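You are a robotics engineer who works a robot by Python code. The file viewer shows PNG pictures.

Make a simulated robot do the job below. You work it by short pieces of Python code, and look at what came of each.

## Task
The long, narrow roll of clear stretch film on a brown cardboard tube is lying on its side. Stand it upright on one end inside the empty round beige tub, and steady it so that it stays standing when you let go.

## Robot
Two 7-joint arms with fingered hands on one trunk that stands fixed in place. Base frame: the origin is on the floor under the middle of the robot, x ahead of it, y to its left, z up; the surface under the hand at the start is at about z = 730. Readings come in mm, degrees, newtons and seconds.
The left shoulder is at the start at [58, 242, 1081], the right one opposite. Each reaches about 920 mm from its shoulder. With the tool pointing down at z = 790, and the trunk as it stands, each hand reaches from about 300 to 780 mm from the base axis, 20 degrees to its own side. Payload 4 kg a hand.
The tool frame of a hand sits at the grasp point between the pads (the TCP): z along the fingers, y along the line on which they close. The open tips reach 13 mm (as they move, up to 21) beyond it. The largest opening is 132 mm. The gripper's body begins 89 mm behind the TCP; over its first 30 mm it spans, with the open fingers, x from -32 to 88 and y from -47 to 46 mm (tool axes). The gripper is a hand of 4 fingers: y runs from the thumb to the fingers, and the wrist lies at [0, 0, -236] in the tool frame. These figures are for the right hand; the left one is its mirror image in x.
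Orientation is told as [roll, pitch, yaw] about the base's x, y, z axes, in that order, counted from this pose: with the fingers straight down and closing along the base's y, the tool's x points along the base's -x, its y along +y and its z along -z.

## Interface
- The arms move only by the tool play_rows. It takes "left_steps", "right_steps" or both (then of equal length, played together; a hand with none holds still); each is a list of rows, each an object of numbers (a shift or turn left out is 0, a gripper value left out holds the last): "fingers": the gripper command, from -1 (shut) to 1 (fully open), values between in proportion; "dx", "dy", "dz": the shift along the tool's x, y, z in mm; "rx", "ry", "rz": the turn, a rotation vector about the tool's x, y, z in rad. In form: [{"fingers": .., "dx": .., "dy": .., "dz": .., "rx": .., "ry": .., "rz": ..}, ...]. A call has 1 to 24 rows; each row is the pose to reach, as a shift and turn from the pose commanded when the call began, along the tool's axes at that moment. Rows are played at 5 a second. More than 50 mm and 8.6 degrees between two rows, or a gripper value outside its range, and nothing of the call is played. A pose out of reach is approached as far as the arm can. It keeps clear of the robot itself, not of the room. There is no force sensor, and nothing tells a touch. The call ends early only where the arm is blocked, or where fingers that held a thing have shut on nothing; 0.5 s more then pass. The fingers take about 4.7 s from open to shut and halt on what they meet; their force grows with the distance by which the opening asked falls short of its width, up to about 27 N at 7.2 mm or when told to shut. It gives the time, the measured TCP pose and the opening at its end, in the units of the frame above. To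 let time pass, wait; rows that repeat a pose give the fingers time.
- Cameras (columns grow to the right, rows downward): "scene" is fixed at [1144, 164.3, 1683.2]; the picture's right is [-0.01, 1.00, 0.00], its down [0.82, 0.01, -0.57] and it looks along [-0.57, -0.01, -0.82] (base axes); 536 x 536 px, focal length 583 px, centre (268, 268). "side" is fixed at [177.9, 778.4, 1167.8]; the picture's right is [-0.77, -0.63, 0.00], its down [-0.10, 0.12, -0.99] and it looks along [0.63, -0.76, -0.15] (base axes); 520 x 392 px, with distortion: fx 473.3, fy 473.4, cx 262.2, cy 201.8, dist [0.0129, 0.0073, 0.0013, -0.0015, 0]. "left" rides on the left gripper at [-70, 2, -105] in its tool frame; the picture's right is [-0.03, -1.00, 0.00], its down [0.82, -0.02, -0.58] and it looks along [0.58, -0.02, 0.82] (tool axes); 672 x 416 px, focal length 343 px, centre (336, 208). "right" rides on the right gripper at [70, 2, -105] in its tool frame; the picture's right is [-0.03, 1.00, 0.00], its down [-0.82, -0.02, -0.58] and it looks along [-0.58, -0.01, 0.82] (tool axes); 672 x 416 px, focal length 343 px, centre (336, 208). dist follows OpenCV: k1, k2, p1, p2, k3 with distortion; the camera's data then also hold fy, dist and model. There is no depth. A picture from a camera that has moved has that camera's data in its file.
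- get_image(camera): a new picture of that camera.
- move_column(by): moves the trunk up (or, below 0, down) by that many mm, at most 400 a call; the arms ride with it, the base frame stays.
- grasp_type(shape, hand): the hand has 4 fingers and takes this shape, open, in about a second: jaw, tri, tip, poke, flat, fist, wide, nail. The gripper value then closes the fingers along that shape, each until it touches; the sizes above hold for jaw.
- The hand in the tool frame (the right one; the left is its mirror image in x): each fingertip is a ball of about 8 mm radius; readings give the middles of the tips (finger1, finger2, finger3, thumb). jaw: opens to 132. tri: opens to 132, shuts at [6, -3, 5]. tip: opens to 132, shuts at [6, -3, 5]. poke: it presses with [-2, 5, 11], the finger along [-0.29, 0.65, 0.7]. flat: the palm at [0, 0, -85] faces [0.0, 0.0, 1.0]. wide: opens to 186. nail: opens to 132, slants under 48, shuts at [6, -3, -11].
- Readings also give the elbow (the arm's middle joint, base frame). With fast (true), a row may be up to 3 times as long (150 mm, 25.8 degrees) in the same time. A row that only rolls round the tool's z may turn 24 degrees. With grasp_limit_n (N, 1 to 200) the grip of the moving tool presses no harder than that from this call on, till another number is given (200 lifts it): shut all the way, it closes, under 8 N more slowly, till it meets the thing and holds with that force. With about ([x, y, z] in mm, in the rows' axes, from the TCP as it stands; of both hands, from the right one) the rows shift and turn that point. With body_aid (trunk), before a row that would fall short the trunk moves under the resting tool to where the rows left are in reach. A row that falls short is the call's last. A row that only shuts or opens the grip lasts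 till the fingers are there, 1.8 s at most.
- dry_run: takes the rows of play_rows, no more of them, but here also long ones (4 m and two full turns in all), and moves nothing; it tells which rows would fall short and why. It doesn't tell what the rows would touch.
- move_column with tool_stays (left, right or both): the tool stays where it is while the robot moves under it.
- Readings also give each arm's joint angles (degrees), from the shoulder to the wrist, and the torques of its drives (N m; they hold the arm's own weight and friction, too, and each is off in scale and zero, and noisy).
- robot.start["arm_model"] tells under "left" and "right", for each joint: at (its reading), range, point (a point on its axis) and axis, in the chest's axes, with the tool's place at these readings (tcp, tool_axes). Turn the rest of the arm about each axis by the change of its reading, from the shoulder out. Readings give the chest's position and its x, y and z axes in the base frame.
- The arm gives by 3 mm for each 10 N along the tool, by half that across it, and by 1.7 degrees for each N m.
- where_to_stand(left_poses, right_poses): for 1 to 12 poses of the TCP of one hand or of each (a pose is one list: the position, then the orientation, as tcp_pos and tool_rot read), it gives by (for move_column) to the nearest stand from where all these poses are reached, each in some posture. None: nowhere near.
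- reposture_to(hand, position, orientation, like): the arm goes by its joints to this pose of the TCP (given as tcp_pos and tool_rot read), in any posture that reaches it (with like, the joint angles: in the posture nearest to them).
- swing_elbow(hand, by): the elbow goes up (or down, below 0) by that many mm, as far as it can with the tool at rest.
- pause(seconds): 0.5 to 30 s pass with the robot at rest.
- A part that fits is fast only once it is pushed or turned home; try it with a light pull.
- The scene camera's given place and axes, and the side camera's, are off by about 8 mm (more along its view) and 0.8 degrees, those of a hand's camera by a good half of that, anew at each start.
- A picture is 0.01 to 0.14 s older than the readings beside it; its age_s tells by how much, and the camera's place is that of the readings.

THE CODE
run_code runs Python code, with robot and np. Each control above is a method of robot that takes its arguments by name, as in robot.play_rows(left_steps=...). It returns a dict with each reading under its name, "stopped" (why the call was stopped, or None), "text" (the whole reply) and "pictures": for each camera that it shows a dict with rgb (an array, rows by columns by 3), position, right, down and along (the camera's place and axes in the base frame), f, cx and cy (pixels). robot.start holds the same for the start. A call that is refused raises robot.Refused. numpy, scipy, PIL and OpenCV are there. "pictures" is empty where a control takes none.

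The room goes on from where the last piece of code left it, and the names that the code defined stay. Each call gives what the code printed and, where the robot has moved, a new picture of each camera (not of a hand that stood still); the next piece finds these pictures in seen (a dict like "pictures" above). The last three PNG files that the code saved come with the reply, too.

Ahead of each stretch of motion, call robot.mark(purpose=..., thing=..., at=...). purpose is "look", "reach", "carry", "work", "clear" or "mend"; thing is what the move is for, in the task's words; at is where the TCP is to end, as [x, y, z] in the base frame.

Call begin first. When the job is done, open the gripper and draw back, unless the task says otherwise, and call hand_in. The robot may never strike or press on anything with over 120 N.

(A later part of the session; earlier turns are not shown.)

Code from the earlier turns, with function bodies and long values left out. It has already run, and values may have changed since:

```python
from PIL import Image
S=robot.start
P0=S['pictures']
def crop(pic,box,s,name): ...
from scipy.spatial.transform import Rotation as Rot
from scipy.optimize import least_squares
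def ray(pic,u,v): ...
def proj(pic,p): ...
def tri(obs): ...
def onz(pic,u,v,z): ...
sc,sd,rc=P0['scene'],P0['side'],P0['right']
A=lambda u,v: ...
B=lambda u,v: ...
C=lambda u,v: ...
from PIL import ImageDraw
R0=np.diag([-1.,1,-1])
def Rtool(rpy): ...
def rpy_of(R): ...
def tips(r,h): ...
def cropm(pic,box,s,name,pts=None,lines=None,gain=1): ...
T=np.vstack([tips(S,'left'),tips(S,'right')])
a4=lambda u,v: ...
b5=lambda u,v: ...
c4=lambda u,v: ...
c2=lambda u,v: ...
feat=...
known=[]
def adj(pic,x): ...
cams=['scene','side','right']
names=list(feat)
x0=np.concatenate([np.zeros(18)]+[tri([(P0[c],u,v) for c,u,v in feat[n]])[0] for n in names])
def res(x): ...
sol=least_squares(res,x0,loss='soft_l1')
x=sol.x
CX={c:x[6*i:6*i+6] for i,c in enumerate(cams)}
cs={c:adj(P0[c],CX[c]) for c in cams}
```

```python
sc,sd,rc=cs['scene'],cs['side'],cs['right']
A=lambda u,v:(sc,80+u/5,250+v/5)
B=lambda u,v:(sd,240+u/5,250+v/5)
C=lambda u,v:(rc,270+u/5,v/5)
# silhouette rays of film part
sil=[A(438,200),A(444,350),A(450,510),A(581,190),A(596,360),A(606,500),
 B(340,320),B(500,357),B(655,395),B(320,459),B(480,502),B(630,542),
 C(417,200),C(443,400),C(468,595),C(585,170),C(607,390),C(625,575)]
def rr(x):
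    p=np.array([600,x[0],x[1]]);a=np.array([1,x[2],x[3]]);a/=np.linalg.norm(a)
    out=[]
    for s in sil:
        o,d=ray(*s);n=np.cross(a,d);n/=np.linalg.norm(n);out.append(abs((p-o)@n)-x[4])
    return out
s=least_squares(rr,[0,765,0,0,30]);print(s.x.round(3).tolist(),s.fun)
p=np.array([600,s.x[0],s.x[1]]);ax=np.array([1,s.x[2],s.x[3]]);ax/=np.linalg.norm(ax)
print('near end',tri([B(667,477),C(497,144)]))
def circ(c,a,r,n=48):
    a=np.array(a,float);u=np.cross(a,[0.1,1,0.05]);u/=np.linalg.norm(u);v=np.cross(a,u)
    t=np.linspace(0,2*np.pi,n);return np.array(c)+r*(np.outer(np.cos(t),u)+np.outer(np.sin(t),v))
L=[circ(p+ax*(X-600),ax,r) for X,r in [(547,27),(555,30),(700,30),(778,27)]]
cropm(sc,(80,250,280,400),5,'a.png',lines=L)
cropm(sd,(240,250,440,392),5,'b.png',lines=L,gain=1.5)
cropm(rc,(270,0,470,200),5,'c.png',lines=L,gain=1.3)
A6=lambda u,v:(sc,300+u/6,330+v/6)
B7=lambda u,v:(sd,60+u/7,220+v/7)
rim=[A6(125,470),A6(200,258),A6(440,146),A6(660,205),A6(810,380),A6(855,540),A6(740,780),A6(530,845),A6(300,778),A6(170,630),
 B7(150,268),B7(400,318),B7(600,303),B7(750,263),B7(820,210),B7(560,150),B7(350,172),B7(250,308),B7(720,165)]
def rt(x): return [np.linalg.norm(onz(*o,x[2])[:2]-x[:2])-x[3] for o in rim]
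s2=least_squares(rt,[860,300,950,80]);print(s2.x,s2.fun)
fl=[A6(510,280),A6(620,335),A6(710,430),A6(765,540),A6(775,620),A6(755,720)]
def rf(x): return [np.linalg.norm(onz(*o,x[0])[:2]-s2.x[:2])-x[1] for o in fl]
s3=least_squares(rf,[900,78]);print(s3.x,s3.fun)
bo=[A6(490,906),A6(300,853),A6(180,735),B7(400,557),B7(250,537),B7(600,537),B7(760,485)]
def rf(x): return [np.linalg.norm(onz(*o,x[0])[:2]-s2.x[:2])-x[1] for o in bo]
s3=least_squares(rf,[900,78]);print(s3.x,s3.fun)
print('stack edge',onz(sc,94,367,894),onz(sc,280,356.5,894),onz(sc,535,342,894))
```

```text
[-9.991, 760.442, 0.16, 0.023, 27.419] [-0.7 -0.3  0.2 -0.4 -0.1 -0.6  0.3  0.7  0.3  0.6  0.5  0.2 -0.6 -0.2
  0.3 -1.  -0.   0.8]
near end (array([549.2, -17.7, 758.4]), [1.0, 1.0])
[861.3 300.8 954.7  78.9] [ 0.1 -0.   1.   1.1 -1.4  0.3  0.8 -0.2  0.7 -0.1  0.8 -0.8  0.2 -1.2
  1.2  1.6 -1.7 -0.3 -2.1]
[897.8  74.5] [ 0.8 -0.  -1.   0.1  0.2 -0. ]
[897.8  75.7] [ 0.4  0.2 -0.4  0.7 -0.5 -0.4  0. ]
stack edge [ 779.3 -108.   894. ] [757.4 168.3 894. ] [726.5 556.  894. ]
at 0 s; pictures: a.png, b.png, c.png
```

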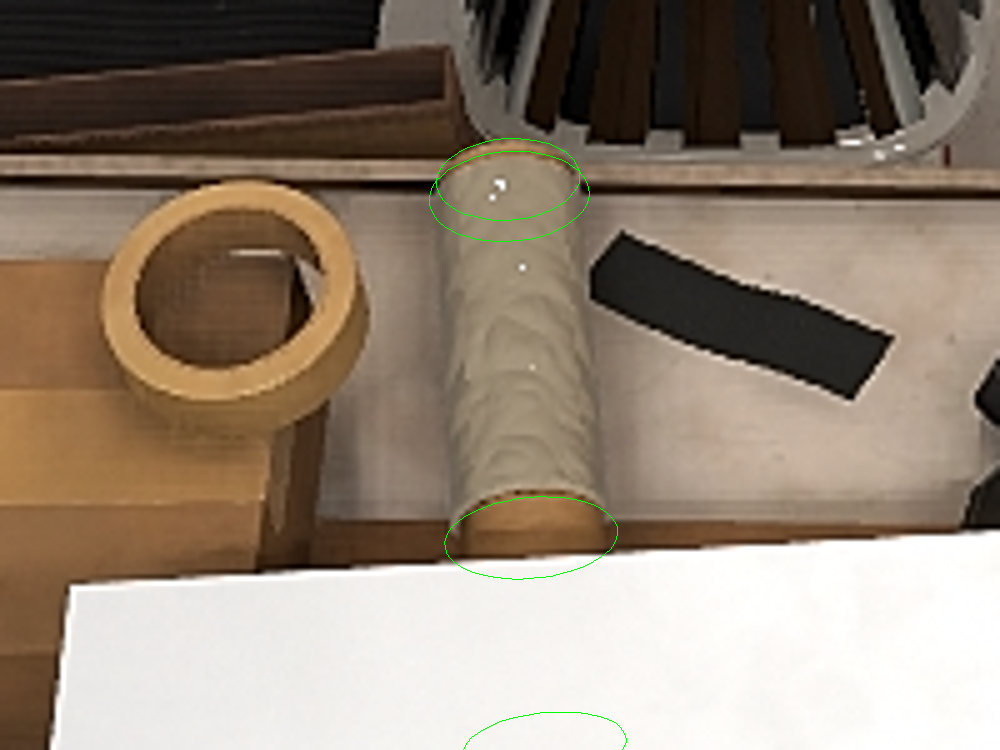

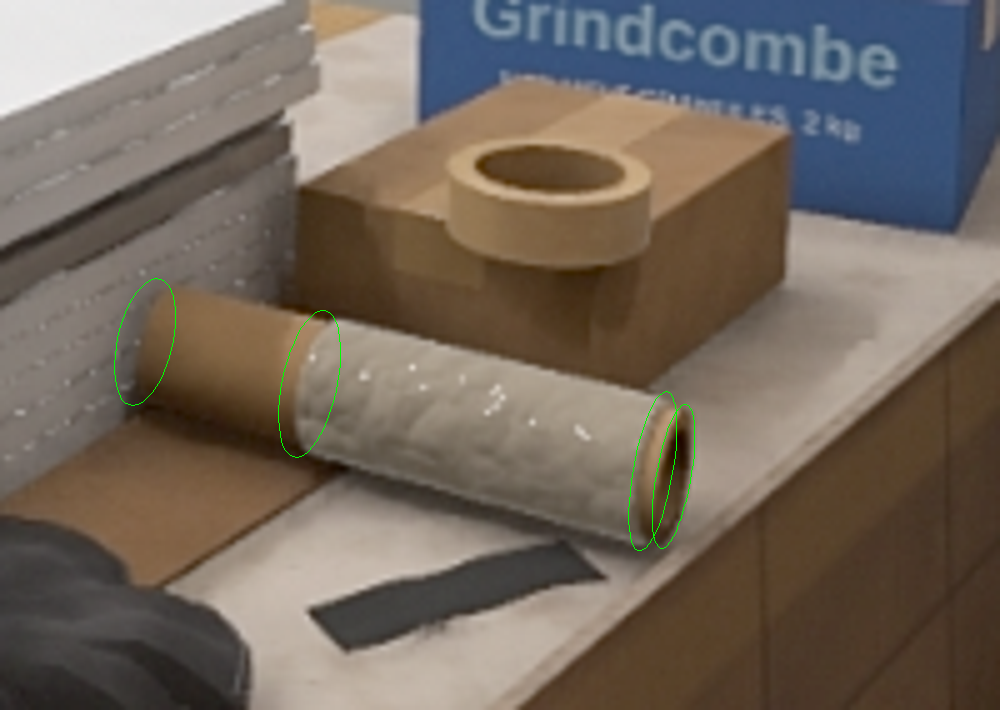

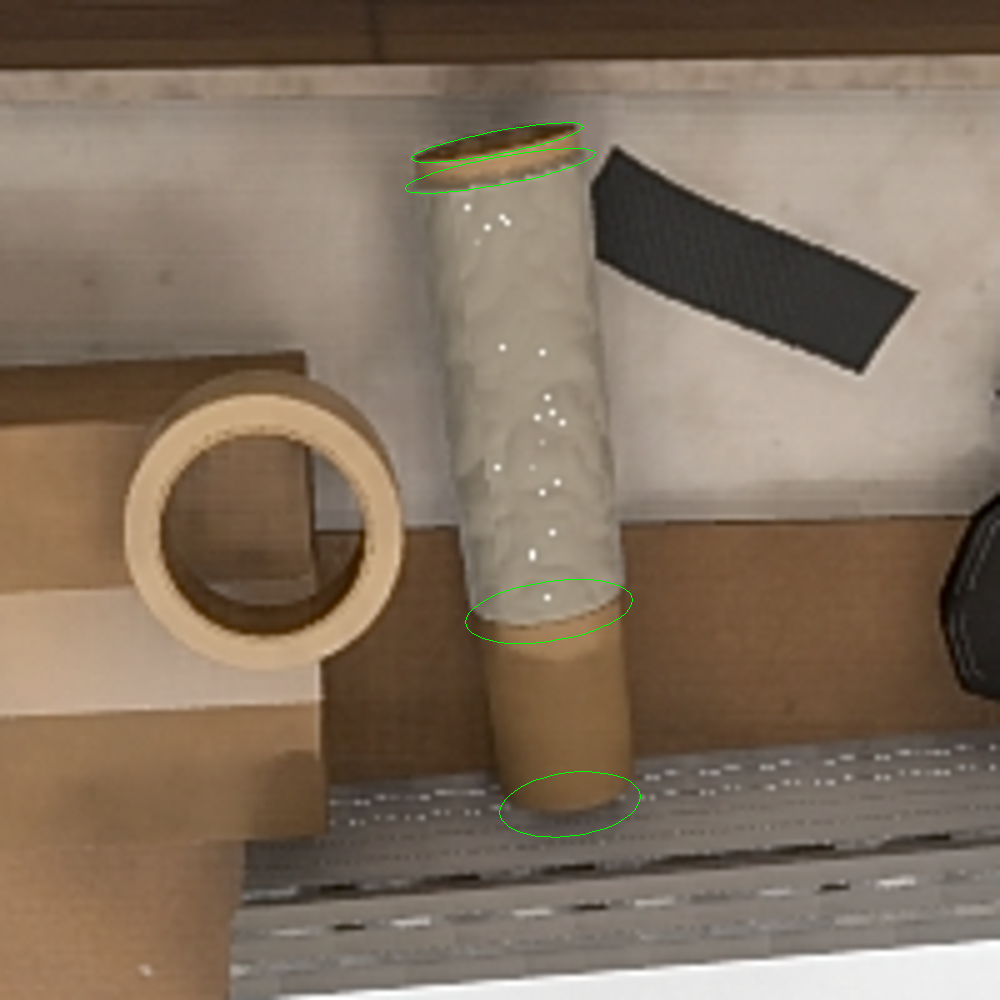

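```python
ax=np.array([1,0.16,0.018]);ax/=np.linalg.norm(ax)
E0=np.array([548,-18.3,760.])   # near end centre
def frame(a,tilt,pitch,xs):
    # tool frame for a grip across axis a; xs=+1: tool x along +a ; tilt: wrist leans to +y ; pitch: wrist leans to the robot
    lat=np.cross([0,0,1],a);lat/=np.linalg.norm(lat);up=np.cross(a,lat)
    w=up*np.cos(np.radians(tilt))+lat*np.sin(np.radians(tilt))
    z=-(w*np.cos(np.radians(pitch))-a*np.sin(np.radians(pitch)))
    x=a-(a@z)*z;x*=xs/np.linalg.norm(x)
    return np.stack([x,np.cross(z,x),z],1)
def final(az,pitch,xs):
    h=np.array([np.cos(np.radians(az)),np.sin(np.radians(az)),0]);a=np.array([0,0,1.])
    z=h*np.cos(np.radians(pitch))+a*np.sin(np.radians(pitch))
    x=a-(a@z)*z;x*=xs/np.linalg.norm(x)
    return np.stack([x,np.cross(z,x),z],1)
import warnings;warnings.simplefilter('ignore')
pose=lambda p,R:[float(v) for v in list(p)+list(rpy_of(R))]
G=E0+ax*174;F=np.array([861,301,1072.])
for tilt,pitch in [(0,0),(15,0),(15,5),(15,10)]:
    print('L',tilt,pitch,robot.where_to_stand(left_poses=[pose(G,frame(ax,tilt,pitch,1)),pose(F,final(0,pitch,1))])['text'])
    print('R',tilt,pitch,robot.where_to_stand(right_poses=[pose(G,frame(ax,tilt,pitch,-1)),pose(F,final(35,pitch,-1))])['text'])
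# ring radius, stack's boards
for o in [C(124,530),C(402,530),C(262,394),C(262,670),A(102,300),A(358,285)]:
    q=onz(*o,840);print(q,np.linalg.norm(q[:2]-[643.8,-92.9]))
cropm(sd,(200,0,360,140),7,'b.png',[np.array(S['left_tcp_pos'])+Rtool(S['left_tool_rot'])@np.array(q) for q in [(-70,2,-105),(-88,2,-119),(-100,2,-119),(-70,2,-140)]],gain=1.8)
```

```text
L 0 0 by: -300.0
R 0 0 by: None
L 15 0 by: -200.0
R 15 0 by: None
L 15 5 by: -200.0
R 15 5 by: None
L 15 10 by: -200.0
R 15 10 by: None
[ 641.2 -135.2  840. ] 42.374647547389884
[642.7 -50.2 840. ] 42.71604120938492
[601.8 -91.4 840. ] 42.021711246715434
[687.3 -94.8 840. ] 43.55059538694082
[ 649.8 -135.3  840. ] 42.78117682430097
[642.5 -49.5 840. ] 43.456777579016894
at 0 s; pictures: scene, side, b.png
```

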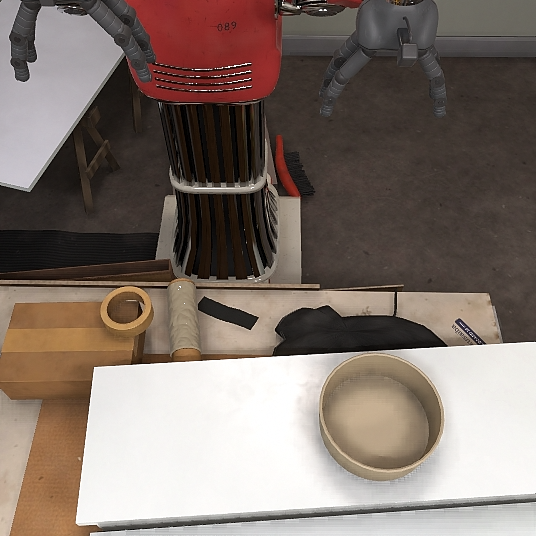

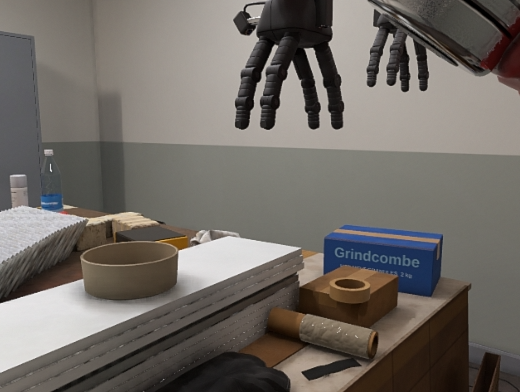

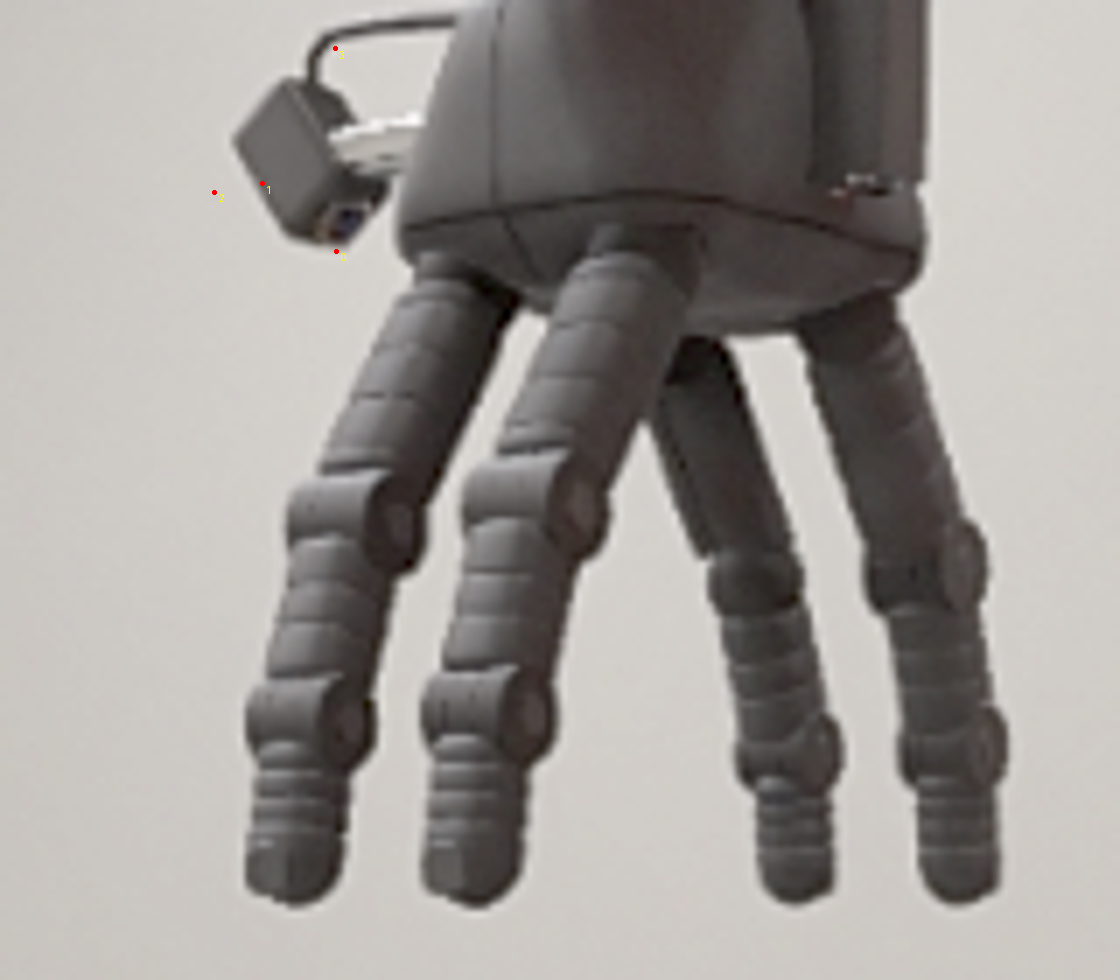

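```python
for tilt,pitch in [(10,0),(15,0),(15,5),(15,10),(15,15),(15,20)]:
    print('L',tilt,pitch,robot.where_to_stand(left_poses=[pose(G,frame(ax,tilt,pitch,1))])['text'],robot.where_to_stand(left_poses=[pose(F,final(0,pitch,1))])['text'])
AM=S['arm_model']['left']
def fk(q,rd=S,am=AM):
    Cp=np.array(rd['chest position']);Cr=np.array(rd['chest axes']).T
    R=np.eye(3);t=np.zeros(3);pts=[]
    for i in range(7):
        p=np.array(am['point'][i]);a=np.array(am['axis'][i]);a=a/np.linalg.norm(a)
        pts.append(Cp+Cr@(R@p+t))
        Ri=Rot.from_rotvec(a*np.radians(q[i]-am['at'][i])).as_matrix()
        t=t+R@(p-Ri@p);R=R@Ri
    return Cp+Cr@(R@np.array(am['tcp'])+t),Cr@R@np.array(am['tool_axes']).T,np.array(pts)
print(fk(S['left_joint angles']))
lo,hi=np.array(AM['range']).T
def ik(p,R,q0,rd=S,w=0.02):
    q0=np.clip(q0,lo+.01,hi-.01)
    def f(q):
        pp,RR,_=fk(q,rd);return np.concatenate([pp-p,300*Rot.from_matrix(RR@R.T).as_rotvec(),w*(q-q0)])
    s=least_squares(f,q0,bounds=(lo,hi));return s.x,np.linalg.norm(s.fun[:6])
def rows_from(p0,Rc,poses,fingers=None):
    out=[]
    for i,(p,R) in enumerate(poses):
        d=Rc.T@(np.array(p)-p0);r=Rot.from_matrix(Rc.T@R).as_rotvec()
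        row=dict(dx=d[0],dy=d[1],dz=d[2],rx=r[0],ry=r[1],rz=r[2]);row={k:float(v) for k,v in row.items()}
        if fingers is not None: row['fingers']=float(fingers[i] if np.ndim(fingers) else fingers)
        out.append(row)
    return out
pL=np.array(S['left_tcp_pos']);RL=Rtool(S['left_tool_rot'])
Rz=lambda d:Rot.from_euler('z',d,degrees=True).as_matrix()
for pitch in (5,15):
    Rg=frame(ax,15,pitch,1)
    ps=[([560,240,1110],Rz(60)@RL),([600,170,1030],Rz(120)@RL),(G-150*Rg[:,2],Rg),(G,Rg),(G+[-30,30,150],Rg),(F+[-200,-80,90],final(0,pitch,1)),(F+[0,0,80],final(0,pitch,1)),(F,final(0,pitch,1))]
    r=robot.dry_run(left_steps=rows_from(pL,RL,ps));print(r['text'])
    q=np.array(S['left_joint angles'])
    for p,R in ps:
        q,e=ik(p,R,q);print(q,round(e,1),fk(q)[2][3])
```

```text
L 10 0 by: -300.0 by: -100.0
L 15 0 by: -300.0 by: -100.0
L 15 5 by: -300.0 by: -100.0
L 15 10 by: -200.0 by: -100.0
L 15 15 by: -200.0 by: -100.0
L 15 20 by: -200.0 by: -200.0
(array([ 517.6,  298.4, 1181.1]), array([[-1.,  0., -0.],
       [ 0.,  1., -0.],
       [ 0., -0., -1.]]), array([[  57.6,  170.5, 1080. ],
       [  57.6,  242.4, 1080. ],
       [ 116.6,  313. , 1132.9],
       [ 272.7,  454.9, 1266. ],
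       [ 359.5,  422.1, 1323. ],
       [ 517.8,  298.5, 1417.4],
       [ 517.7,  298.5, 1362.5]]))
left hand would fall short: row 3, 4, 5, 6 (row 3: joint 7 at its end (1 is at the shoulder); short by 26.0 mm and 38.0 degrees; another posture of the arm reaches the last pose; with body_aid the robot looks for a place from which the rows are in reach)
left fingertips at the last pose, as now bent (base frame): [[866.0, 226.0, 1056.0], [863.0, 226.0, 1092.0], [863.0, 374.0, 1092.0], [866.0, 374.0, 1056.0]]
[ 137.6   35.4 -109.    77.7  -60.3  101.6   10.1] 0.0 [ 300.2  423.5 1265.4]
[ 133.8   24.8 -118.7   74.9  -56.3   87.9   71.3] 0.0 [ 336.9  366.2 1260.7]
[ 119.6    9.5 -125.8   57.7  -47.6   61.9  134.4] 0.0 [ 393.   275.9 1191.4]
[ 102.4   -0.1 -127.3   40.8  -49.4   55.6  129.5] 0.0 [ 411.6  217.1 1086.1]
[ 121.     9.8 -125.8   60.3  -47.8   61.3  136.2] 0.0 [ 390.1  277.8 1199.3]
[ 110.3   55.5  -86.8  123.4 -164.    68.3  172. ] 30.6 [ 278.   516.4 1128.6]
[  67.7   14.8   -7.8   75.2 -164.    38.1   92.5] 14.7 [368.2 328.7 931.4]
[  66.1  -16.4   35.3   76.6 -164.    38.4   39.9] 1.4 [362.1 159.7 917.4]
left hand would fall short: row 3, 4, 5, 6 (row 3: joint 7 at its end (1 is at the shoulder); short by 16.0 mm and 24.0 degrees; another posture of the arm reaches the last pose; with body_aid the robot looks for a place from which the rows are in reach)
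left fingertips at the last pose, as now bent (base frame): [[869.0, 226.0, 1058.0], [860.0, 226.0, 1092.0], [860.0, 374.0, 1093.0], [869.0, 374.0, 1058.0]]
[ 137.6   35.4 -109.    77.7  -60.3  101.6   10.1] 0.0 [ 300.2  423.5 1265.4]
[ 133.8   24.8 -118.7   74.9  -56.3   87.9   71.3] 0.0 [ 336.9  366.2 1260.7]
[ 129.2   11.1 -134.6   78.7  -55.3   43.7  150.5] 0.0 [ 370.2  288.9 1241.7]
[ 109.4    1.8 -135.8   58.   -57.    39.   145.3] 0.0 [ 409.4  232.2 1126.4]
[ 127.7   10.5 -132.8   73.4  -54.1   47.   147.3] 0.0 [ 374.7  284.3 1233.9]
[ 112.7   56.7  -87.5  123.6 -164.    66.2  172. ] 77.0 [ 270.2  521.1 1136. ]
[  63.9    1.3    8.2   74.7 -164.    26.5   71.2] 0.1 [366.4 254.8 905.4]
[  56.3    3.5    5.    73.5 -159.4   17.6   70.5] 0.0 [340.3 267.  866.7]
at 0 s; pictures: scene, side
```

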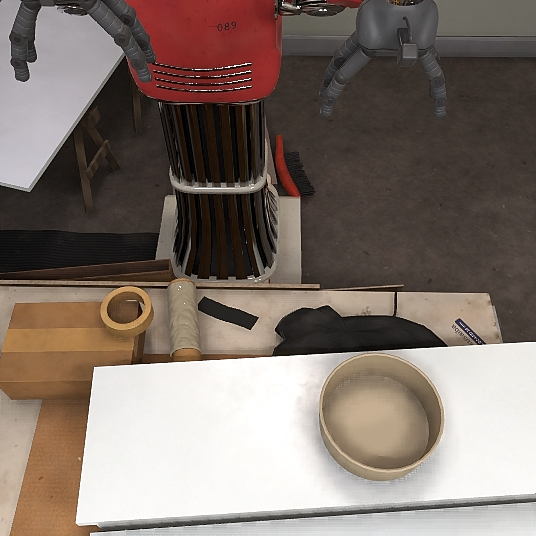

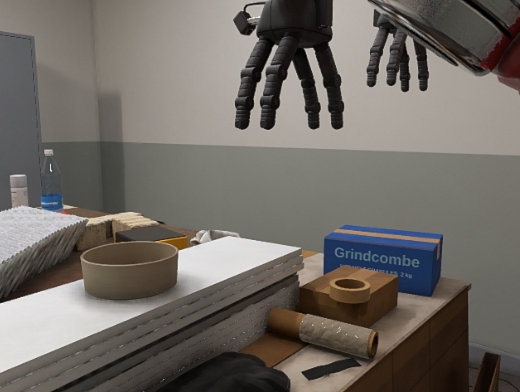

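```python
rng=np.random.default_rng(0)
def fam(p,R,n=60,rd=S):
    out=[]
    for i in range(n):
        q0=lo+(hi-lo)*rng.random(7);q0[0]=rng.uniform(30,130);q0[1]=rng.uniform(-10,50)
        q,e=ik(p,R,q0,rd)
        if e<1: out.append(q)
    out.sort(key=lambda q:(np.sign(q[5]),q[2]))
    last=None
    for q in out:
        if last is None or abs(q-last).max()>15: print('  ',q,fk(q,rd)[2][3]);last=q
for xs in (1,-1):
    print('grasp',xs);fam(G if xs==1 else E0+ax*50,frame(ax,15,10,xs))
    print('final',xs);fam(F,final(0,10 if xs==1 else 0,xs))
```

```text
grasp 1
   [ 110.7   -3.7 -147.    50.6  148.6  -41.7  -51.1] [ 406.8  202.9 1130.1]
   [  99.3    5.9 -113.1   50.6  106.7  -54.5  -38. ] [ 412.4  250.5 1074.1]
   [ 91.6   7.8 -94.5  50.6  88.6 -63.  -36.7] [ 409.4  259.9 1036. ]
   [ 82.9   6.9 -74.1  50.6  70.3 -72.2 -38.5] [401.7 255.7 993.9]
   [ 76.9   4.3 -58.9  50.6  56.7 -78.5 -41.8] [393.4 242.7 965. ]
   [ 67.8  -5.  -29.6  50.5  29.1 -88.1 -52.1] [373.5 196.3 924.9]
   [ 64.3 -17.4  -1.4  50.6   0.7 -91.7 -65.5] [354.4 136.  916.9]
   [ 110.7   -3.7 -147.    50.5  -31.3   41.8  128.8] [ 406.8  202.7 1129.9]
   [ 105.9    1.8 -130.8   50.5  -53.3   47.1  137.1] [ 411.4  230.1 1106.5]
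   [ 90.6   7.8 -92.2  50.5 -93.5  64.1 143.3] [ 408.7  260.  1031.2]
   [  70.4   -1.3  -39.6   50.5 -141.1   85.4  132. ] [380.8 214.9 935.8]
   [  66.    -9.   -20.1   50.5 -160.4   90.1  123.6] [366.8 176.7 918.5]
final 1
   [ 97.5  41.7 -96.8  75.5 -25.7 -37.8  26.1] [ 341.8  455.  1072.1]
   [ 88.4  41.6 -81.4  75.5 -25.5 -34.6  14.9] [ 338.6  454.6 1035.4]
   [ 68.3  33.4 -44.2  75.5 -18.8 -27.  -20.3] [334.6 419.1 945.7]
   [ 62.5  26.7 -29.7  75.5 -11.7 -24.6 -40.4] [335.  387.5 912.7]
   [ 58.7  18.3 -15.8  75.5  -1.7 -23.4 -64.5] [337.1 345.5 887.1]
   [ 57.4  11.8  -6.3  75.5   6.1 -23.7 -82.4] [339.7 311.4 875.9]
   [ 57.2   5.9   1.8  75.5  12.3 -24.7 -97.7] [342.5 279.9 871.7]
   [  58.1   -1.7   12.3   75.5   18.7  -27.  -116. ] [347.  238.6 874.6]
   [  61.3  -10.9   26.    75.5   23.7  -30.8 -136.3] [353.5 189.2 891.4]
   [  71.2  -23.    50.3   75.5   25.6  -37.9 -163.1] [364.6 126.2 945. ]
   [115.6 -23.  129.6  75.5  10.7 -53.4 137.1] [ 383.1  126.1 1160.7]
   [123.2 -14.9 147.   75.5   4.8 -55.  122.9] [ 382.4  167.5 1202. ]
   [ 106.    40.1 -111.5   75.5  155.1   40.8 -143.8] [ 345.5  448.3 1107. ]
   [  83.3   40.8  -72.7   75.5  155.    32.8 -172. ] [ 337.2  451.  1014.4]
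   [ 68.3  33.3 -44.1  75.5 161.2  27.  159.5] [334.6 418.7 945.2]
   [  57.5    1.9    7.4   75.5 -164.    25.8   72.3] [344.8 258.  872.1]
   [  61.9  -11.9   27.8   75.5 -155.9   31.3   41.5] [354.4 183.6 894.4]
   [  71.3  -23.    50.4   75.5 -154.4   37.9   16.8] [364.7 126.2 945.1]
grasp -1
   [ 116.     8.8 -132.    87.6  103.3  -36.8  172. ] [ 400.2  273.6 1167.5]
   [ 93.1  19.3 -98.1  87.5  76.8 -63.3 172. ] [ 399.5  330.6 1044.1]
   [ 72.3  17.1 -69.   87.5  58.1 -83.1 163.5] [373.8 318.6 937.9]
   [ 60.2  10.2 -50.7  87.5  43.9 -94.5 154.3] [346.7 281.5 877.9]
   [  46.6   -7.5  -24.9   87.5   16.1 -106.7  133.2] [295.6 183.4 823.4]
   [  42.8  -18.4  -12.8   87.5    0.  -108.4  120.3] [270.9 124.1 822.1]
   [ 124.3   -1.  -147.    87.5  -53.3   24.3  -19.5] [ 386.5  219.5 1211.5]
   [ 112.7   11.4 -126.7   87.5  -82.2   41.3   -6.7] [ 402.7  288.3 1149.2]
   [ 101.5   17.3 -109.9   87.5  -95.5   54.6   -6.3] [ 403.9  320.  1088.3]
   [  77.1   18.5  -75.7   87.5 -117.3   78.7  -14. ] [381.7 326.2 962. ]
   [  60.2   10.2  -50.7   87.5 -136.1   94.5  -25.7] [346.7 281.4 877.9]
   [  48.5   -3.9  -29.2   87.5 -158.5  105.3  -42.6] [304.8 203.2 828.3]
final -1
   [ 128.    29.1 -147.    77.2   -8.1  -37.2 -126.1] [ 346.2  399.5 1214.2]
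   [ 121.5   35.5 -132.3   77.2   -6.7  -36.  -141.3] [ 342.7  429.2 1179.2]
   [ 110.2   41.  -111.4   77.2   -4.2  -34.9 -160.5] [ 339.5  452.7 1127.9]
   [ 87.6  41.7 -73.4  77.2   0.8 -34.4 167. ] [ 337.9  455.6 1035.7]
   [ 79.   38.8 -58.3  77.2   2.9 -34.6 153.4] [338.6 443.5 998.8]
   [ 65.4  26.5 -28.2  77.2   7.  -36.3 122. ] [343.4 387.1 927.2]
   [ 61.5  16.9 -13.1  77.2   8.5 -37.8 103.9] [348.  338.6 900.1]
   [ 62.3  -5.2  17.1  77.2   8.9 -41.6  66.5] [360.3 219.2 896.1]
   [ 67.4 -15.9  33.8  77.2   7.6 -43.4  47.8] [366.6 162.2 924.9]
   [121.  -23.  131.3  77.2  -4.1 -45.6 -34.6] [ 374.2  125.6 1190.1]
   [128.  -15.4 147.   77.2  -6.1 -44.6 -49.8] [ 370.7  164.6 1228.1]
at 0 s; pictures: none, as the robot has not moved
```

```python
def rows_from(p0,Rc,poses,fingers=None):
    out=[];last=np.zeros(3)
    for i,(p,R) in enumerate(poses):
        d=Rc.T@(np.array(p)-p0);r=Rot.from_matrix(Rc.T@R).as_rotvec()
        n=np.linalg.norm(r)
        if n>1e-6:
            r2=r-2*np.pi*r/n
            if np.linalg.norm(r2-last)<np.linalg.norm(r-last): r=r2
        last=r
        row=dict(dx=d[0],dy=d[1],dz=d[2],rx=r[0],ry=r[1],rz=r[2]);row={k:float(v) for k,v in row.items()}
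        if fingers is not None: row['fingers']=float(fingers[i] if np.ndim(fingers) else fingers)
        out.append(row)
    return out
for tilt,pitch in ((12,4),(12,7),(15,5),(15,10)):
    Rg=frame(ax,tilt,pitch,1)
    ps=[([560,240,1110],Rz(60)@RL),([600,170,1030],Rz(120)@RL),(G-150*Rg[:,2],Rg),(G+5*Rg[:,2],Rg),(G+[-30,30,150],Rg),(F+[-120,-80,90],final(0,pitch,1)),(F+[0,0,80],final(0,pitch,1)),(F,final(0,pitch,1))]
    r=robot.dry_run(left_steps=rows_from(pL,RL,ps[:5]));print(tilt,pitch,r['text'])
    r=robot.dry_run(left_steps=rows_from(pL,RL,ps));print(r['text'])
print(r.keys())
```

```text
12 4 every row is in reach
left fingertips at the last pose, as now bent (base frame): [[682.0, -37.0, 923.0], [717.0, -31.0, 926.0], [695.0, 113.0, 896.0], [660.0, 106.0, 893.0]]
left hand would fall short: row 6, 7, 8 (row 6: joint 5, 7 at its end (1 is at the shoulder); short by 24.0 mm and 11.0 degrees; another posture of the arm reaches the last pose; with body_aid the robot looks for a place from which the rows are in reach)
left fingertips at the last pose, as now bent (base frame): [[866.0, 226.0, 1056.0], [863.0, 226.0, 1092.0], [863.0, 374.0, 1092.0], [866.0, 374.0, 1056.0]]
12 7 every row is in reach
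left fingertips at the last pose, as now bent (base frame): [[682.0, -37.0, 922.0], [718.0, -30.0, 927.0], [696.0, 113.0, 897.0], [660.0, 106.0, 892.0]]
left hand would fall short: row 6, 7, 8 (row 6: joint 5, 7 at its end (1 is at the shoulder); short by 35.0 mm and 15.0 degrees; another posture of the arm reaches the last pose; with body_aid the robot looks for a place from which the rows are in reach)
left fingertips at the last pose, as now bent (base frame): [[867.0, 226.0, 1057.0], [862.0, 226.0, 1092.0], [862.0, 374.0, 1092.0], [867.0, 374.0, 1057.0]]
15 5 every row is in reach
left fingertips at the last pose, as now bent (base frame): [[682.0, -36.0, 927.0], [717.0, -30.0, 931.0], [696.0, 112.0, 892.0], [660.0, 105.0, 889.0]]
left hand would fall short: row 6, 7, 8 (row 6: joint 5, 7 at its end (1 is at the shoulder); short by 26.0 mm and 12.0 degrees; another posture of the arm reaches the last pose; with body_aid the robot looks for a place from which the rows are in reach)
left fingertips at the last pose, as now bent (base frame): [[866.0, 226.0, 1056.0], [863.0, 226.0, 1092.0], [863.0, 374.0, 1092.0], [866.0, 374.0, 1056.0]]
15 10 every row is in reach
left fingertips at the last pose, as now bent (base frame): [[683.0, -36.0, 925.0], [717.0, -29.0, 932.0], [696.0, 112.0, 894.0], [661.0, 105.0, 887.0]]
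left hand would fall short: row 6, 7, 8 (row 6: joint 5, 7 at its end (1 is at the shoulder); short by 52.0 mm and 21.0 degrees; another posture of the arm reaches the last pose; with body_aid the robot looks for a place from which the rows are in reach)
left fingertips at the last pose, as now bent (base frame): [[868.0, 226.0, 1057.0], [861.0, 226.0, 1092.0], [861.0, 374.0, 1093.0], [868.0, 374.0, 1057.0]]
dict_keys(['stopped', 'text', 'left hand would fall short', 'left fingertips at the last pose, as now bent (base frame)', 'pictures'])
at 0 s; pictures: scene, side
```

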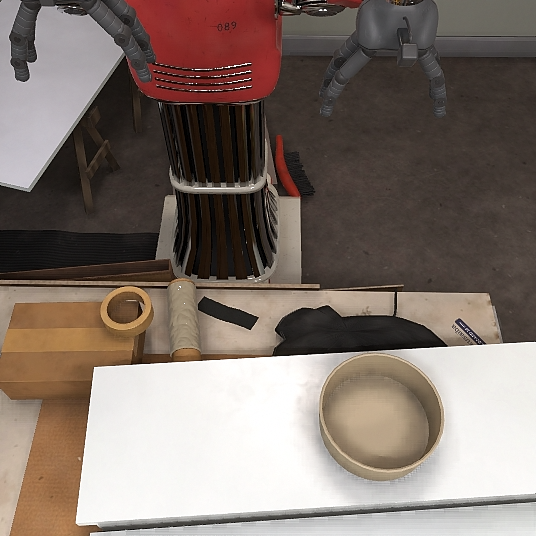

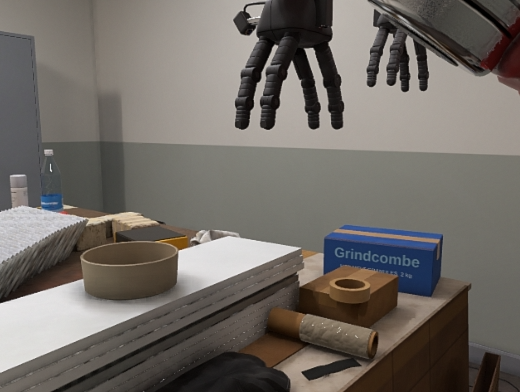

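```python
from scipy.spatial.transform import Slerp
TILT,PITCH=12,5
Rg=frame(ax,TILT,PITCH,1);G=E0+ax*174
P1=G-165*Rg[:,2]-12*ax
def prof(n,k=2):
    w=np.minimum(1,np.minimum(np.arange(1,n+1),np.arange(n,0,-1))/(k+1));return np.cumsum(w)/w.sum()
dR=Rot.from_matrix(Rg@(Rz(189)@RL).T).as_rotvec()
ss=prof(24,2)
path1=[(pL+(P1-pL)*s+np.array([0,0,25])*np.sin(np.pi*s),Rot.from_rotvec(dR*s).as_matrix()@Rz(189*s)@RL) for s in ss]
fing1=[1-(1-0.15)*min(1,(i+1)/16) for i in range(24)]
rows1=rows_from(pL,RL,path1,fing1)
def steps(p0,R0_,path):
    o=[]
    for p,R in path:
        o.append((np.linalg.norm(p-p0),np.degrees(Rot.from_matrix(R0_.T@R).magnitude())));p0,R0_=p,R
    return np.max(o,0)
print(steps(pL,RL,path1),P1,rpy_of(Rg))
hb=np.array([[x,y,z] for x in (-35,35) for y in (-68,68) for z in (21,-138)]+[[-100,0,-120]])
q=np.array(S['left_joint angles'])
def segd(p,a,b):
    t=np.clip((p-a)@(b-a)/((b-a)@(b-a)),0,1);return np.linalg.norm(p-a-t*(b-a))
RH=np.vstack([T[4:],[[546,-26,1350],[546,-26,1400]]])
for p,R in path1[1::2]:
    W=p+hb@R.T;q,e=ik(p,R,q);J=fk(q)[2]
    print(p,'wall',round((763.7-0.0795*W[:,1]-W[:,0]).min()),'zmin',round(W[:,2].min()),'righthand',round(min(min(segd(t,J[3],J[5]),segd(t,J[5],p)) for t in RH)),q)
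print(robot.dry_run(left_steps=rows1)['text'])
# carry test
Pl=G+[-45,45,200]
qa,_=ik(Pl,Rg,q);Rf=final(0,PITCH,1)
qb,e=ik(F+[0,0,95],Rf,np.array([115,38,-120,72,-20,-35,40.]));print(qa,qb,e)
Etool=Rg.T@(E0-G)
cp=[]
for s in np.linspace(0,1,13):
    p,R,J=fk(qa+(qb-qa)*s);cp.append((p,R));print(p,p+R@Etool,J[5])
ps=[path1[7],path1[15],path1[23],(G,Rg),(Pl,Rg)]+cp[1:]+[(F,Rf)]
print(robot.dry_run(left_steps=rows_from(pL,RL,ps))['text'])
```

```text
[20.7  8.6] [685.5  38.3 923.4] [  12.1    5.9 -169.9]
[ 526.8  286.8 1172.3] wall 115 zmin 1150 righthand 287 [ 139.7   40.6 -100.6   76.1  -62.5  112.8  -42.9]
[ 541.9  263.1 1155.7] wall 109 zmin 1132 righthand 265 [ 138.9   38.5 -102.8   76.3  -61.4  108.1  -24.7]
[ 557.   239.4 1138.4] wall 112 zmin 1113 righthand 244 [ 138.1   36.3 -105.    76.2  -60.3  103.4   -6.7]
[ 572.1  215.8 1119.7] wall 98 zmin 1093 righthand 223 [ 137.2   33.8 -107.4   75.8  -59.3   98.7   11.1]
[ 587.2  192.1 1099.2] wall 85 zmin 1071 righthand 203 [ 136.1   31.2 -109.7   75.2  -58.3   93.9   28.7]
[ 602.4  168.5 1076.9] wall 79 zmin 1048 righthand 185 [ 134.8   28.3 -112.2   74.4  -57.3   89.    46.2]
[ 617.5  144.8 1052.5] wall 58 zmin 1025 righthand 170 [ 133.2   25.3 -114.7   73.2  -56.2   84.1   63.5]
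[ 632.6  121.1 1026.2] wall 44 zmin 999 righthand 156 [ 131.5   22.  -117.3   71.5  -54.9   79.2   80.5]
[647.7  97.5 998.2] wall 37 zmin 967 righthand 145 [ 129.4   18.4 -119.9   69.1  -53.5   74.4   97.3]
[662.8  73.8 968.8] wall 36 zmin 934 righthand 140 [ 126.9   14.5 -122.5   66.   -51.7   70.   113.7]
[678.   50.1 938.6] wall 39 zmin 901 righthand 144 [ 124.    10.3 -125.    61.9  -49.6   66.   129.6]
[685.5  38.3 923.4] wall 33 zmin 885 righthand 148 [ 122.3    8.1 -126.2   59.4  -48.4   64.3  137.4]
every row is in reach
left fingertips at the last pose, as now bent (base frame): [[678.0, -38.0, 933.0], [713.0, -31.0, 937.0], [691.0, 112.0, 906.0], [656.0, 106.0, 903.0]]
[ 126.7   11.  -125.5   62.6  -47.6   67.   137.6] [ 125.7   36.8 -126.4   75.7   -2.4  -33.6   30.4] 0.005805722696004169
[674.8  54.2 963.1] [503.   26.7 960. ] [ 642.8   98.6 1193. ]
[693.1  40.  972.1] [520.5  29.  953.7] [ 644.4  116.4 1190.3]
[712.9  30.2 986.2] [543.4  30.  947.2] [ 645.4  134.1 1187.4]
[ 733.9   26.  1004.6] [571.7  30.6 941.8] [ 645.8  151.7 1184.3]
[ 755.6   28.3 1026.2] [605.2  32.2 938.8] [ 645.7  169.2 1180.9]
[ 777.5   38.  1049.7] [643.   37.1 939.3] [ 645.1  186.5 1177.3]
[ 798.7   55.5 1073.8] [684.   47.3 943.3] [ 643.8  203.5 1173.5]
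[ 818.5   80.7 1097.3] [726.2  65.3 950.7] [ 642.1  220.4 1169.5]
[ 835.8  113.4 1118.9] [767.1  92.9 960.4] [ 639.8  237.1 1165.3]
[ 849.6  152.9 1137.5] [804.1 130.8 971. ] [ 637.   253.5 1160.8]
[ 858.9  198.2 1152.1] [833.9 179.2 980.9] [ 633.7  269.6 1156.2]
[ 863.   248.1 1162. ] [853.7 236.7 988.7] [ 629.9  285.5 1151.4]
[ 861.  301. 1167.] [861. 301. 993.] [ 625.6  301.1 1146.5]
every row is in reach
left fingertips at the last pose, as now bent (base frame): [[866.0, 226.0, 1056.0], [863.0, 226.0, 1092.0], [863.0, 374.0, 1092.0], [866.0, 374.0, 1056.0]]
at 0 s; pictures: scene, side
```

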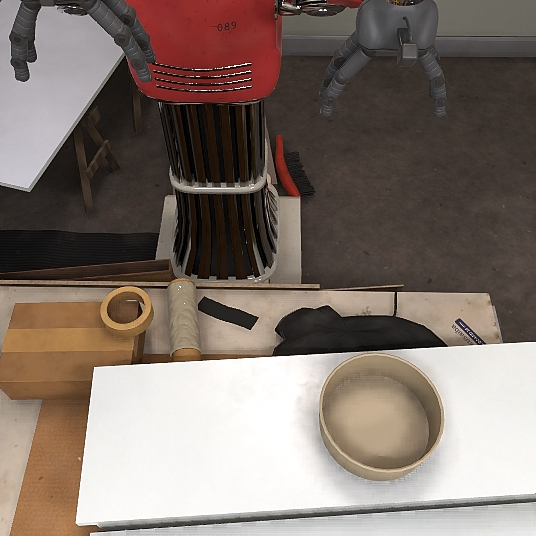

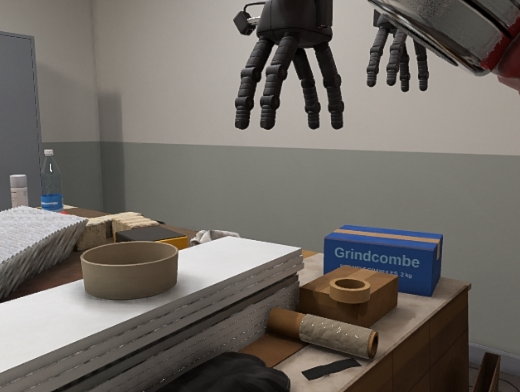

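```python
ss=prof(24,1.6)
path1=[(pL+(P1-pL)*s+np.array([0,0,25])*np.sin(np.pi*s),Rot.from_rotvec(dR*s).as_matrix()@Rz(189*s)@RL) for s in ss]
print(steps(pL,RL,path1))
robot.mark(purpose='reach',thing='roll of clear stretch film',at=[float(v) for v in G])
r=robot.play_rows(left_steps=rows_from(pL,RL,path1,fing1));print(r['text'])
r1=r
```

```text
[20.4  8.5]
t: 6.1
left_tcp_pos: [684.5, 37.9, 925.7]
left_tool_rot: [11.8, 6.2, -170.2]
left_opening: 76.4
left_shape: jaw
left_fingertips: [[-18.5, 46.8, 6.4], [18.0, 46.5, 5.1], [18.1, -46.5, 6.2], [-18.1, -46.3, 5.1]]
left_joint angles: [123.2, 8.1, -126.7, 60.3, -48.2, 64.1, 137.5]
left_joint torques: [23.59, 0.7, 5.71, -4.02, 0.27, -0.18, -0.04]
left_elbow: [385.1, 268.9, 1213.0]
right_tcp_pos: [546.3, -72.6, 1252.7]
right_tool_rot: [0.0, 0.1, 0.0]
right_opening: 132.0
right_shape: jaw
right_fingertips: [[18.3, 73.6, 4.8], [-17.6, 73.4, 5.6], [-18.1, -73.6, 4.4], [18.0, -73.7, 4.8]]
right_joint angles: [145.5, 3.1, -110.6, 40.2, -46.1, 115.4, 128.4]
right_joint torques: [17.46, 1.17, 4.12, -3.7, -0.2, -0.04, -0.11]
right_elbow: [303.1, -231.2, 1331.1]
left joints allow a turn about the tool's z of: [310.0, -40.0]
trunk travel left (down, up): [-309.0, 446.0]
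chest position: [39.0, 0.2, 1081.2]
chest axes: [[0.9892, 0.0, -0.1465], [0.0, 1.0, -0.0001], [0.1465, 0.0001, 0.9892]]
at 6 s; pictures: scene, left, side
```

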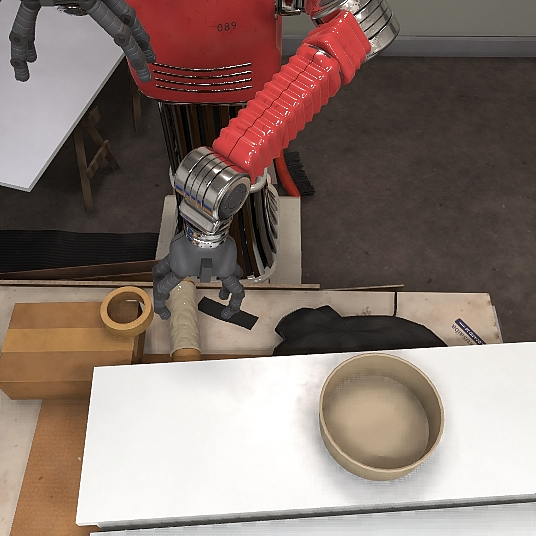

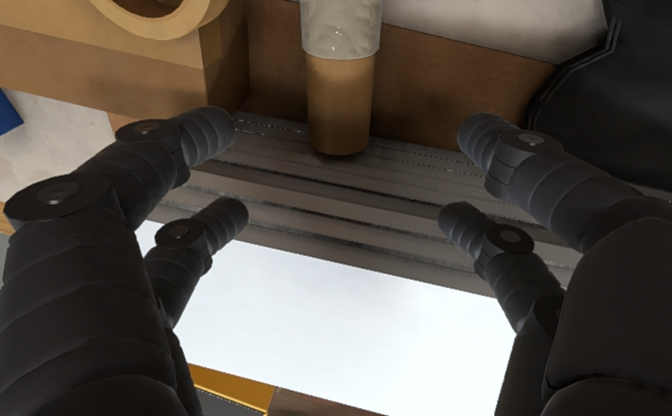

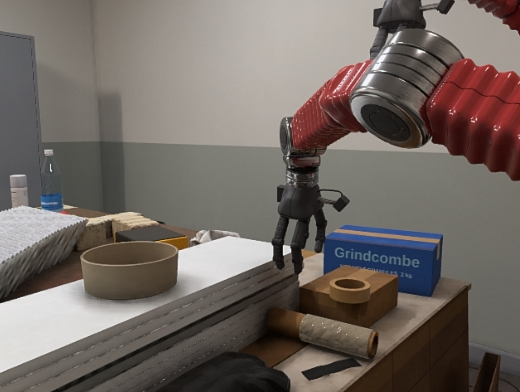

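```python
P1s=dict(seen)
sc1=adj(seen['scene'],CX['scene']);sd1=adj(seen['side'],CX['side'])
T1=tips(r1,'left');print(T1)
L=[circ(E0+ax*s_,ax,rad) for s_,rad in [(0,25.5),(149,27.5),(222,25.5)]]
edge=np.array([[779.3,-108,894],[757.4,168.3,894]])
cropm(sc1,(110,200,290,380),6,'a.png',T1,L,gain=1.6)
cropm(sd1,(240,160,400,370),5,'b.png',T1,L,gain=1.8)
cropm(seen['left'],(0,0,672,416),2,'c.png',list(T1)+[[762.3,-75.7,811.1],[710.3,-77,812]],L[1:]+[edge,circ([644,-93,840],[0,0,1],43)],gain=1.8)
```

```text
[[674.  -11.7 927. ]
 [709.6  -5.  932.1]
 [696.4  84.9 912.2]
 [660.8  78.7 909.4]]
at 6 s; pictures: a.png, b.png, c.png
```

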